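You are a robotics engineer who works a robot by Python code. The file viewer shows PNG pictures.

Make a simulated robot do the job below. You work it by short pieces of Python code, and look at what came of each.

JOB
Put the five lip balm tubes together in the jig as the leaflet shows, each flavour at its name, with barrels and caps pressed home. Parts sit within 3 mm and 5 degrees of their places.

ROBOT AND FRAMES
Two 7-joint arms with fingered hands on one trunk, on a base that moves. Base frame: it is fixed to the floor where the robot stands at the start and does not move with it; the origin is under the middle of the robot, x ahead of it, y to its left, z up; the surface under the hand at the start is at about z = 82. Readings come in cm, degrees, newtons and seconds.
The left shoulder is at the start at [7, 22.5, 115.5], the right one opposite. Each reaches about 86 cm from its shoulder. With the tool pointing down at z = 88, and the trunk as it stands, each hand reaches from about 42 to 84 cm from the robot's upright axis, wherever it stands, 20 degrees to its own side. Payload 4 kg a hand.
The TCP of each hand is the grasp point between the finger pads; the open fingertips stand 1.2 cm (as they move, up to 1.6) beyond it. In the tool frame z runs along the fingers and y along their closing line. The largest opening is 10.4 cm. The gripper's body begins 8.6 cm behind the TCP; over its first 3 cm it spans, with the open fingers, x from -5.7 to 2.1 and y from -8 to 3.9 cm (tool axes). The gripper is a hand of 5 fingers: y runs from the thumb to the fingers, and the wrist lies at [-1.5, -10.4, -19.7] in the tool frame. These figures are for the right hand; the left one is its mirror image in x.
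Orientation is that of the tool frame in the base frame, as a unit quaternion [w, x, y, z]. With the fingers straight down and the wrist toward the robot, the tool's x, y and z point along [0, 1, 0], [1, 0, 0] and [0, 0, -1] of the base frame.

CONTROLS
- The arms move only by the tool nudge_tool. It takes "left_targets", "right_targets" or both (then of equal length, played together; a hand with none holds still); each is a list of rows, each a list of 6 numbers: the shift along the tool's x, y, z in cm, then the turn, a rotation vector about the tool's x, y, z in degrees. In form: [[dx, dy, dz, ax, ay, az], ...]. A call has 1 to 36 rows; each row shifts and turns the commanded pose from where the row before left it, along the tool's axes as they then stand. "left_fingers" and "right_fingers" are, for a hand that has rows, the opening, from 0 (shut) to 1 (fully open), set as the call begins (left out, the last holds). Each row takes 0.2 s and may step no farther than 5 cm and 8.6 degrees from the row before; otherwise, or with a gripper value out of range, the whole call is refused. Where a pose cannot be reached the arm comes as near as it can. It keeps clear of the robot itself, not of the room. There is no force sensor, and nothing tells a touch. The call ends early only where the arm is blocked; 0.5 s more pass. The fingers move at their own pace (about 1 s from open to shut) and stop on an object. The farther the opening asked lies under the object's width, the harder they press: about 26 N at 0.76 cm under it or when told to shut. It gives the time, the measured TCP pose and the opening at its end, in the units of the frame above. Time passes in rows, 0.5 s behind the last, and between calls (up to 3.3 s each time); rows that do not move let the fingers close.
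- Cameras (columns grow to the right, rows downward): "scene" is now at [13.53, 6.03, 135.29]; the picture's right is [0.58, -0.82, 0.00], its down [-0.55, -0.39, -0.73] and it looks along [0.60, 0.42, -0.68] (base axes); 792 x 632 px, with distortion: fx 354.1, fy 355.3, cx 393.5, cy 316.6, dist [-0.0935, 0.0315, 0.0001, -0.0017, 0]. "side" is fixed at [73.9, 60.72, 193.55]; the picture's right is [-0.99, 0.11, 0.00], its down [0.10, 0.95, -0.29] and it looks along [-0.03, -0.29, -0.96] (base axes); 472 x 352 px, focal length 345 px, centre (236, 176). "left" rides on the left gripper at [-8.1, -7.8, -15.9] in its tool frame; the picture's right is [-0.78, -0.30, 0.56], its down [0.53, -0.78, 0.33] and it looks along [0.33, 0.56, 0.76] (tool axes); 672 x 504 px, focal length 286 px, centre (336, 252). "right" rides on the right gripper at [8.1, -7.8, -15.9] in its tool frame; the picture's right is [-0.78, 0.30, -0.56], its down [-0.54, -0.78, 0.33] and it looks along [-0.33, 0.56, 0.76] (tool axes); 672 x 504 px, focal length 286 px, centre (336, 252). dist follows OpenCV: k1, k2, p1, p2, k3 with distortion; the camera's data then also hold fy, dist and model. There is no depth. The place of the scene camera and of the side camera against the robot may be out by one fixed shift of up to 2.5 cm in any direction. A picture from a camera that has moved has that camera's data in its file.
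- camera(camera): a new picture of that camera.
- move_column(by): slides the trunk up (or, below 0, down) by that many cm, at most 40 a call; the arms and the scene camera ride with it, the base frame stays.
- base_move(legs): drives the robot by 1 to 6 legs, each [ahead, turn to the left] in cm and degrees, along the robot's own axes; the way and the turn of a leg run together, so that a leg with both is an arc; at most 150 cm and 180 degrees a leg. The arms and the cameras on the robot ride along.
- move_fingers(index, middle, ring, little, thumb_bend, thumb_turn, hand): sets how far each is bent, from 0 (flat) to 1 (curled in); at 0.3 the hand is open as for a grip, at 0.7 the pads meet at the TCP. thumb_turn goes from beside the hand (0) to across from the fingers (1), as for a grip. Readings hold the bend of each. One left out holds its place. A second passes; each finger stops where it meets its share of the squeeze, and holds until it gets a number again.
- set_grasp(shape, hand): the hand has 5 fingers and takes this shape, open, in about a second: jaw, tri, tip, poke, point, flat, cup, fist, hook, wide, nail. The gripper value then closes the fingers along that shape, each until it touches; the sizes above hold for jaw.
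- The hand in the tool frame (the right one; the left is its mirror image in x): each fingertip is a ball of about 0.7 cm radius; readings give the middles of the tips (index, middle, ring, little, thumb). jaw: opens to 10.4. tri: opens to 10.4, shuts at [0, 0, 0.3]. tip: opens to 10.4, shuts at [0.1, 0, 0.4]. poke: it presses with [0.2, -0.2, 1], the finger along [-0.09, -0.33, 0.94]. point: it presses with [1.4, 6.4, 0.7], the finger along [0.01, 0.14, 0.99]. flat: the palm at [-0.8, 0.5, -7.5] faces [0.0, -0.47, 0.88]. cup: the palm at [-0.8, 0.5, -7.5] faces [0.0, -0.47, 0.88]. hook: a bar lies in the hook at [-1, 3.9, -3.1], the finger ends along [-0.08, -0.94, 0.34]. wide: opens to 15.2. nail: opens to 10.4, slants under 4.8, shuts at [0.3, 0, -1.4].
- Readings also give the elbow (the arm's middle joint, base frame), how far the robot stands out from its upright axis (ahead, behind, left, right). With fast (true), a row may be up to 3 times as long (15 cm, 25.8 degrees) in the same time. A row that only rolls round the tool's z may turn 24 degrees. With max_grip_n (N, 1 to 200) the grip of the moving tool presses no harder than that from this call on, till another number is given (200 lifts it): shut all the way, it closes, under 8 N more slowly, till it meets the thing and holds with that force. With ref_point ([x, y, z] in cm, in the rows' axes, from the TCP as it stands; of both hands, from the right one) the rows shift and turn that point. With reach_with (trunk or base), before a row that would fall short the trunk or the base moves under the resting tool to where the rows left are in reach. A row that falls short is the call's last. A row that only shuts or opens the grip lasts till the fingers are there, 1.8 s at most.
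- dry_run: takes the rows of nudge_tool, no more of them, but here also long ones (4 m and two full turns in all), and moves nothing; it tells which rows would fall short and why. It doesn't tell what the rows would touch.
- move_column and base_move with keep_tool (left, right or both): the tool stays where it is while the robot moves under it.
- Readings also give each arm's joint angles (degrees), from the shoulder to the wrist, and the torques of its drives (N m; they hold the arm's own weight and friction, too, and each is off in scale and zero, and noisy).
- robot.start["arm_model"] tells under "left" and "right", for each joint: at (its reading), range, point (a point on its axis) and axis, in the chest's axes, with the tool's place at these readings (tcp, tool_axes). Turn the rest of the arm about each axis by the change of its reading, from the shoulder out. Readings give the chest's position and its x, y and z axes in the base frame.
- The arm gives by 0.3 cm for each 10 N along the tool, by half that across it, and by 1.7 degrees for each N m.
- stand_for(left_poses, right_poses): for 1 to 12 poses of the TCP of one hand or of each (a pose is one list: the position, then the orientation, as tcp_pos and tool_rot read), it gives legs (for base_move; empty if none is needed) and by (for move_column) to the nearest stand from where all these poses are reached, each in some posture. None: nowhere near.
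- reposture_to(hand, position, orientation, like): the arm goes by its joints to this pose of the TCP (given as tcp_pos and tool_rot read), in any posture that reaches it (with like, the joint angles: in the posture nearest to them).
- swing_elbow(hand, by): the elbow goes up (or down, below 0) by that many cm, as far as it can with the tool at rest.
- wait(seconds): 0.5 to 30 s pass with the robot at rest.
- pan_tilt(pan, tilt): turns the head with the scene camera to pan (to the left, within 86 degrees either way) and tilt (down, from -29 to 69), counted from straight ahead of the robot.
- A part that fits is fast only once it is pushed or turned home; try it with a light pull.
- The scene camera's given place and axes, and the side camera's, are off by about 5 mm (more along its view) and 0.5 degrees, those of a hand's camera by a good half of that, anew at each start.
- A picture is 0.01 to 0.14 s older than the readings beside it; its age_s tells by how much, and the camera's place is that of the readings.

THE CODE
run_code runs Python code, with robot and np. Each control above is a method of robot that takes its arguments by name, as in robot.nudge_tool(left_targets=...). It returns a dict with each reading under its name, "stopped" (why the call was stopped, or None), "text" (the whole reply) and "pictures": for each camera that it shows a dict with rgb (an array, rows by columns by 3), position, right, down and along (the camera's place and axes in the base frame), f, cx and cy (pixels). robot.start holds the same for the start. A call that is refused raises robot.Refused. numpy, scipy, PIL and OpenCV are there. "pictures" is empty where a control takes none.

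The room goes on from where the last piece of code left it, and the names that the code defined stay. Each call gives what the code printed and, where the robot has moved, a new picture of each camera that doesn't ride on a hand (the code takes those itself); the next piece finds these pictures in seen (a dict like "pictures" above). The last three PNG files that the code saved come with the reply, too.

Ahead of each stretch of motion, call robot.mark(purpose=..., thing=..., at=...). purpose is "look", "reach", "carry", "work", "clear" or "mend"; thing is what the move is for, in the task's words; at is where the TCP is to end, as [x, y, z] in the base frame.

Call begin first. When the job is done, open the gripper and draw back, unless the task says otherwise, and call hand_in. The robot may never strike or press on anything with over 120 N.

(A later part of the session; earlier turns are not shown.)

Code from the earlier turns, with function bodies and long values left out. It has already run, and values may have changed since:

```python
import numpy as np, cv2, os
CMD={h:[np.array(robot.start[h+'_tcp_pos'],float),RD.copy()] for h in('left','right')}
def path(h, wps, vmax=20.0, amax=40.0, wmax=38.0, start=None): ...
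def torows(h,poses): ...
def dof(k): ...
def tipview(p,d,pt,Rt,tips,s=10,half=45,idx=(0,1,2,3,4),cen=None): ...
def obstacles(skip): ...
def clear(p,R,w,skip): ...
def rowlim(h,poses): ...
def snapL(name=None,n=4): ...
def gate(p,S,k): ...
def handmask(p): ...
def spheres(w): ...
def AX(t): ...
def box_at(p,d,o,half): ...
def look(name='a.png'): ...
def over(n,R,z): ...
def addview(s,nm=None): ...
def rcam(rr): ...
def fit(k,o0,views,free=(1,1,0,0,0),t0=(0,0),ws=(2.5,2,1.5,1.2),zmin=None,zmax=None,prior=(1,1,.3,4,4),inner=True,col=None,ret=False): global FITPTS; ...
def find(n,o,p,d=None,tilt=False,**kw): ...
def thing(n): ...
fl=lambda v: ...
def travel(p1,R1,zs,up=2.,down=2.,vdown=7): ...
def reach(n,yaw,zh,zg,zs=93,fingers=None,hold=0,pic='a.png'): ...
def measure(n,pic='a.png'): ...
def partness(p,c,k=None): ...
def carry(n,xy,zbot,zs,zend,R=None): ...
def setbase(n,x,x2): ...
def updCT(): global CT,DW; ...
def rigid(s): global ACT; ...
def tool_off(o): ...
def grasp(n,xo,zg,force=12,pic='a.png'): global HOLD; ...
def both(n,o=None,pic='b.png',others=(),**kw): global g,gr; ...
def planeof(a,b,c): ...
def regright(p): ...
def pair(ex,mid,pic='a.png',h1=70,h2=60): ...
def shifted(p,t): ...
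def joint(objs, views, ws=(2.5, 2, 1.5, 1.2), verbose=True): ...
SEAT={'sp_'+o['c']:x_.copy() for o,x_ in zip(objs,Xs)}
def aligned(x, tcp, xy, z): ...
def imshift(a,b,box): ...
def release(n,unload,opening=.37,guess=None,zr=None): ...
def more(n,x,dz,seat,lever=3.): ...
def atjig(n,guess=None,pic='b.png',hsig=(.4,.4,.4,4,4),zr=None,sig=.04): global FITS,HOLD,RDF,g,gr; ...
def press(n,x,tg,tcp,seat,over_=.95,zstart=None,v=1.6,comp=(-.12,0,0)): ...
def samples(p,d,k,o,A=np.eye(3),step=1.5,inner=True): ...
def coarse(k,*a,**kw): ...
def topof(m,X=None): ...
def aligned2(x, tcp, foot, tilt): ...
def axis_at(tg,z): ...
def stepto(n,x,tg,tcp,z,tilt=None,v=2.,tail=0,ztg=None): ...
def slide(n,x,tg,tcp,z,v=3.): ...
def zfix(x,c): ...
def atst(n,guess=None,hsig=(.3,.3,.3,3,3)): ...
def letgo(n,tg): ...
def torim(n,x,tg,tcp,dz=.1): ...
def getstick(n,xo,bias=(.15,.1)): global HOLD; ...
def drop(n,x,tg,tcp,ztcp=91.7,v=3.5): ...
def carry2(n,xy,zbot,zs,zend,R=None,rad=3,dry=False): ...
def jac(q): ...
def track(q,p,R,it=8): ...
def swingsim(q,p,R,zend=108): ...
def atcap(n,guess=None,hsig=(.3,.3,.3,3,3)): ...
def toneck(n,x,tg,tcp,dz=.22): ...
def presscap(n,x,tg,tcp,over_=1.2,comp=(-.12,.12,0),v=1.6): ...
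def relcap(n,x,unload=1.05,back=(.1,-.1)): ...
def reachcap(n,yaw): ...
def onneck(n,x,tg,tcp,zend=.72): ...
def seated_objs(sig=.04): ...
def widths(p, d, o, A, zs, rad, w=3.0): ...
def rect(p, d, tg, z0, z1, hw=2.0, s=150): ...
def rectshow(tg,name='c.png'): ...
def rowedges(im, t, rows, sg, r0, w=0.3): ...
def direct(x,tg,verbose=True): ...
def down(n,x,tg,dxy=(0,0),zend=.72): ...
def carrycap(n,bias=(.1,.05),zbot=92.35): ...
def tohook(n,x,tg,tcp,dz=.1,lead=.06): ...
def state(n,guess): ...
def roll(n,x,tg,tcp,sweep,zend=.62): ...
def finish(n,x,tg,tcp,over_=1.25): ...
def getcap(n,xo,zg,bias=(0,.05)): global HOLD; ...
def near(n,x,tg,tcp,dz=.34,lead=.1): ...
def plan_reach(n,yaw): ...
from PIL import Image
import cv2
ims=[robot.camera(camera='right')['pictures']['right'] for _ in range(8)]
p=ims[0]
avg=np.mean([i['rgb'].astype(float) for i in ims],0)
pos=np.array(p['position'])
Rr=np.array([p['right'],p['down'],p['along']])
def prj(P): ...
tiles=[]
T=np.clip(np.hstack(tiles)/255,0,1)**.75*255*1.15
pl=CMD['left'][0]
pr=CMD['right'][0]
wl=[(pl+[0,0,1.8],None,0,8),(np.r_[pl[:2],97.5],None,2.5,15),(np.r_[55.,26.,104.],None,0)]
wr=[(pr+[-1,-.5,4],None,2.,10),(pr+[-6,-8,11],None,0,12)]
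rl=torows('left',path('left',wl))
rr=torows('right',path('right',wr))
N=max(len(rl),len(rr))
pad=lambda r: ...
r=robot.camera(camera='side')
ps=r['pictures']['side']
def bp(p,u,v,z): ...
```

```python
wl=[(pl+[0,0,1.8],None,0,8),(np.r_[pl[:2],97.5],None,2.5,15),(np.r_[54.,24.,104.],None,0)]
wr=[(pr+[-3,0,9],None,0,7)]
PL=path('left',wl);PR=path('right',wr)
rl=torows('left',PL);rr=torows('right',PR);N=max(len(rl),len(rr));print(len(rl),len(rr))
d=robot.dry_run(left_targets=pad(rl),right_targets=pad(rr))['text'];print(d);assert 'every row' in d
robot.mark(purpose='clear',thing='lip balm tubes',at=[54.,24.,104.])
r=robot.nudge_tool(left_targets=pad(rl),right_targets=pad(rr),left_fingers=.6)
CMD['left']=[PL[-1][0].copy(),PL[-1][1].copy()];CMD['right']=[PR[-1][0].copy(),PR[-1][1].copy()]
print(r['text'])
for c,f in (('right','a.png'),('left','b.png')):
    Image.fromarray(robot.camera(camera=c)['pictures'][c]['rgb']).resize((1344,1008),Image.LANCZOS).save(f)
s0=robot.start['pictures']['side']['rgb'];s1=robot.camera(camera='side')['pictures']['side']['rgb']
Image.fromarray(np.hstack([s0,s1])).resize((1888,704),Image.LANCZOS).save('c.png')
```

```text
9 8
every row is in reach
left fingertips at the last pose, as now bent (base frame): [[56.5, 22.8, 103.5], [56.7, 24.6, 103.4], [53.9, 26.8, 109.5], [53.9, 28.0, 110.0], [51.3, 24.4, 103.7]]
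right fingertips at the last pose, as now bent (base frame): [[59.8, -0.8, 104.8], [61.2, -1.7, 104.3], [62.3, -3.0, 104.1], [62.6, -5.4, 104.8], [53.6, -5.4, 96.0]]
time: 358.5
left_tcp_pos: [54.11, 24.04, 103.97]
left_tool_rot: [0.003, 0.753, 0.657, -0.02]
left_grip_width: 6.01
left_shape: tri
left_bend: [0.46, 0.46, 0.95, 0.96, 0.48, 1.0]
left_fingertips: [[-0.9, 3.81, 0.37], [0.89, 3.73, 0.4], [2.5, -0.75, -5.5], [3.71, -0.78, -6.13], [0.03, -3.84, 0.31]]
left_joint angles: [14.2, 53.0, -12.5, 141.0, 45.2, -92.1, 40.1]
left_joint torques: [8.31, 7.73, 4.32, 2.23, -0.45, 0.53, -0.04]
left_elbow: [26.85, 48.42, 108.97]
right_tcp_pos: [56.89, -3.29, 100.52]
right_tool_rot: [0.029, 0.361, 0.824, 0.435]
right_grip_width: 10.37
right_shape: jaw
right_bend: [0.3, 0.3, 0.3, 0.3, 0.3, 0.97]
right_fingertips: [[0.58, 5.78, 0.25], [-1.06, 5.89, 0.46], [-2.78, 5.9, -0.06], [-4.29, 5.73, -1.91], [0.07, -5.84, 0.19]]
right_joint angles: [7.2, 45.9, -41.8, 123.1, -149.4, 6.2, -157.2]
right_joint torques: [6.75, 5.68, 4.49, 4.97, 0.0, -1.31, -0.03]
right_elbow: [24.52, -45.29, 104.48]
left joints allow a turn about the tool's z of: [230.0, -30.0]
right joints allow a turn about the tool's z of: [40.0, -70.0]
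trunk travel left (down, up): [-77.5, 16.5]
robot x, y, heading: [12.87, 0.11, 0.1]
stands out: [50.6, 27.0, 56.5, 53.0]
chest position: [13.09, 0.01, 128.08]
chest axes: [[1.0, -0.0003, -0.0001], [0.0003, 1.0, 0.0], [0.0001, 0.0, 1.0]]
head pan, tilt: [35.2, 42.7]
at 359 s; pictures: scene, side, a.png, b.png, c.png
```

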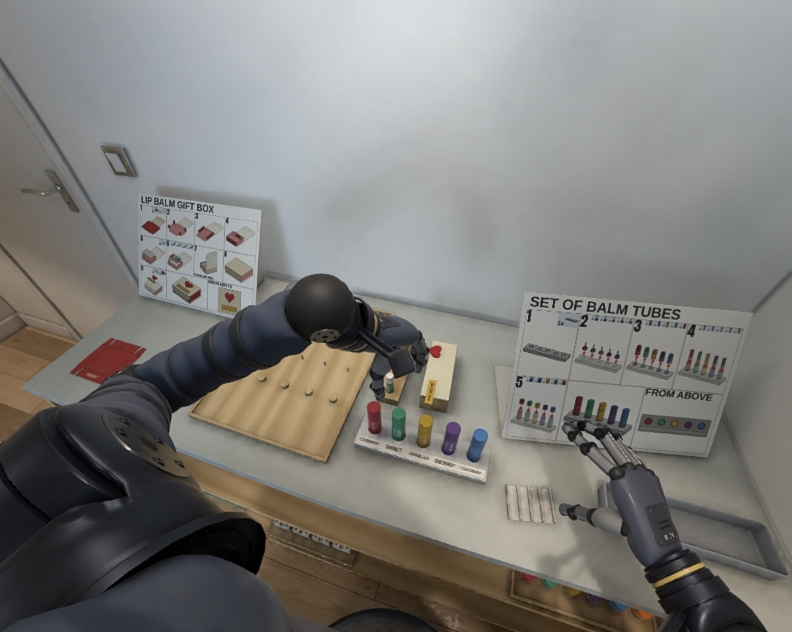

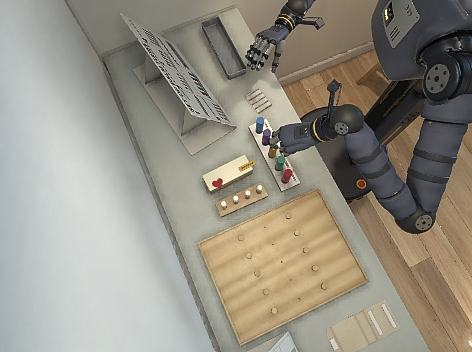

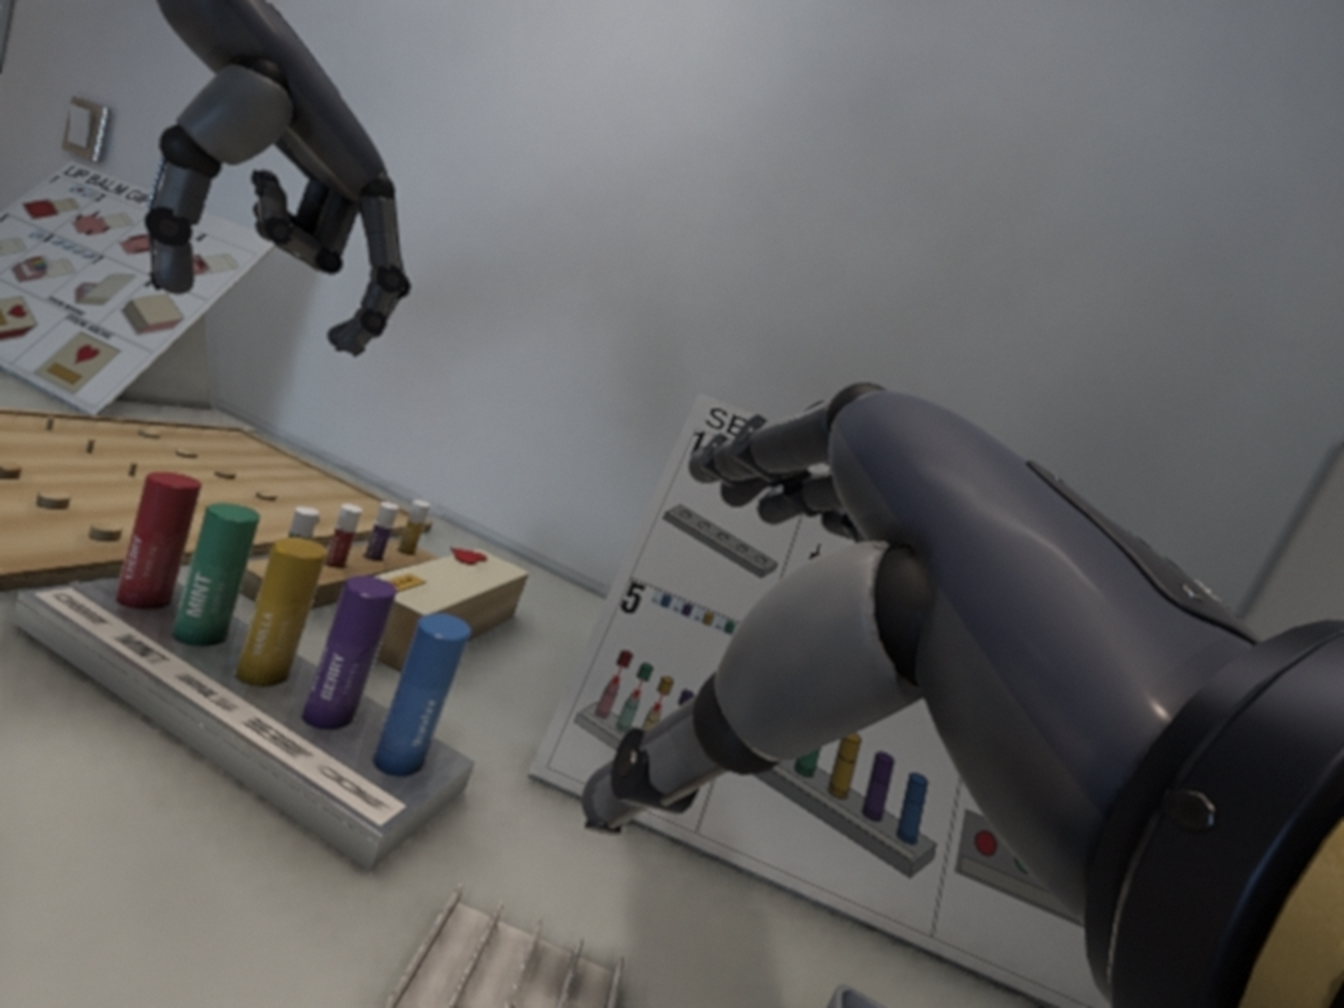

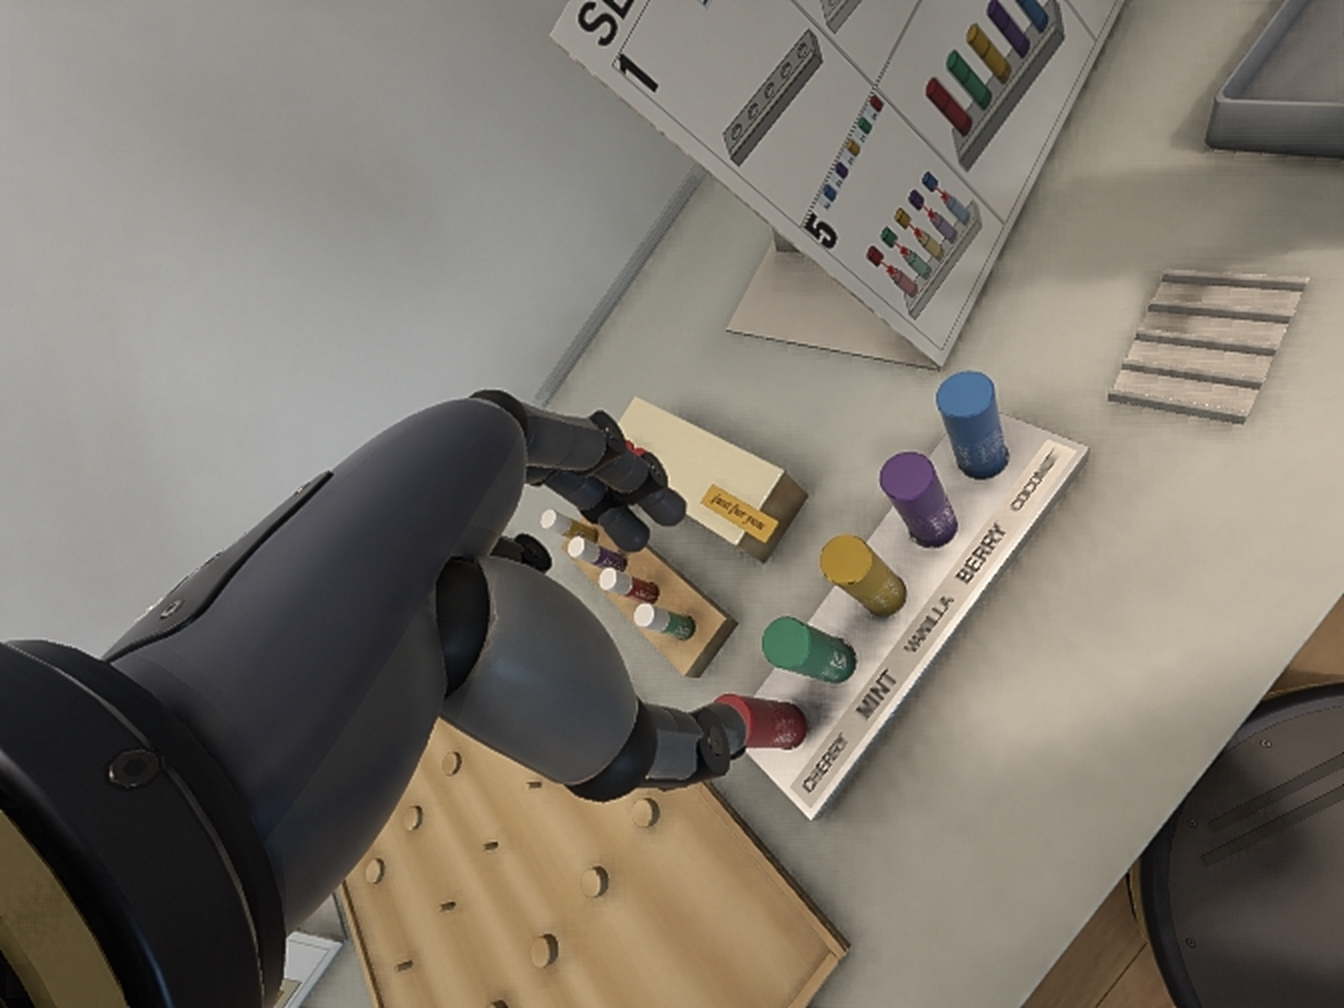

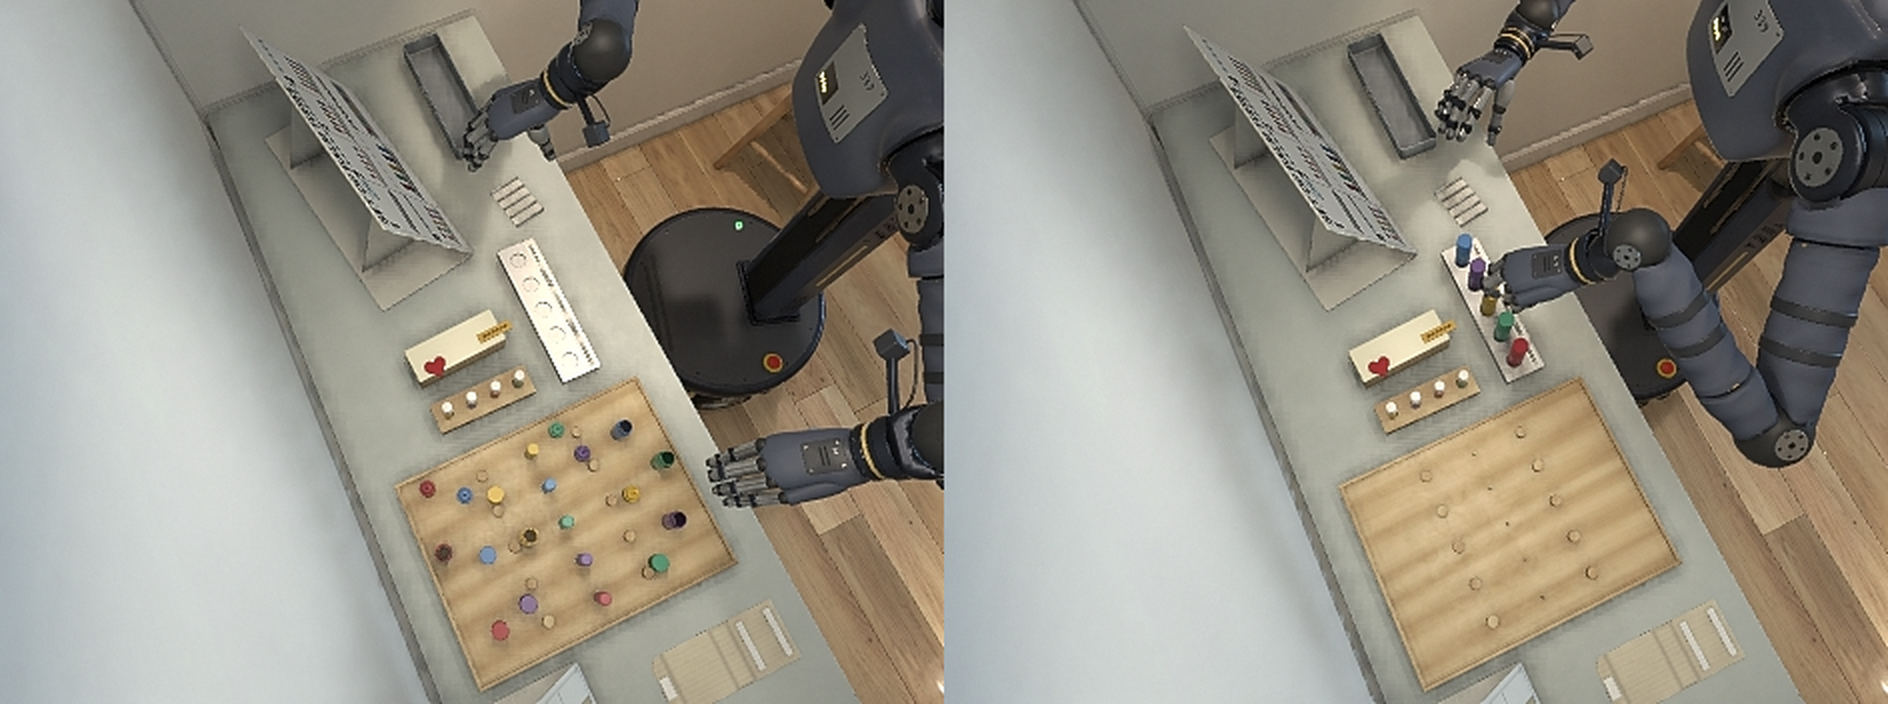

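Request:
hand_in()

```text
Handed in.
```

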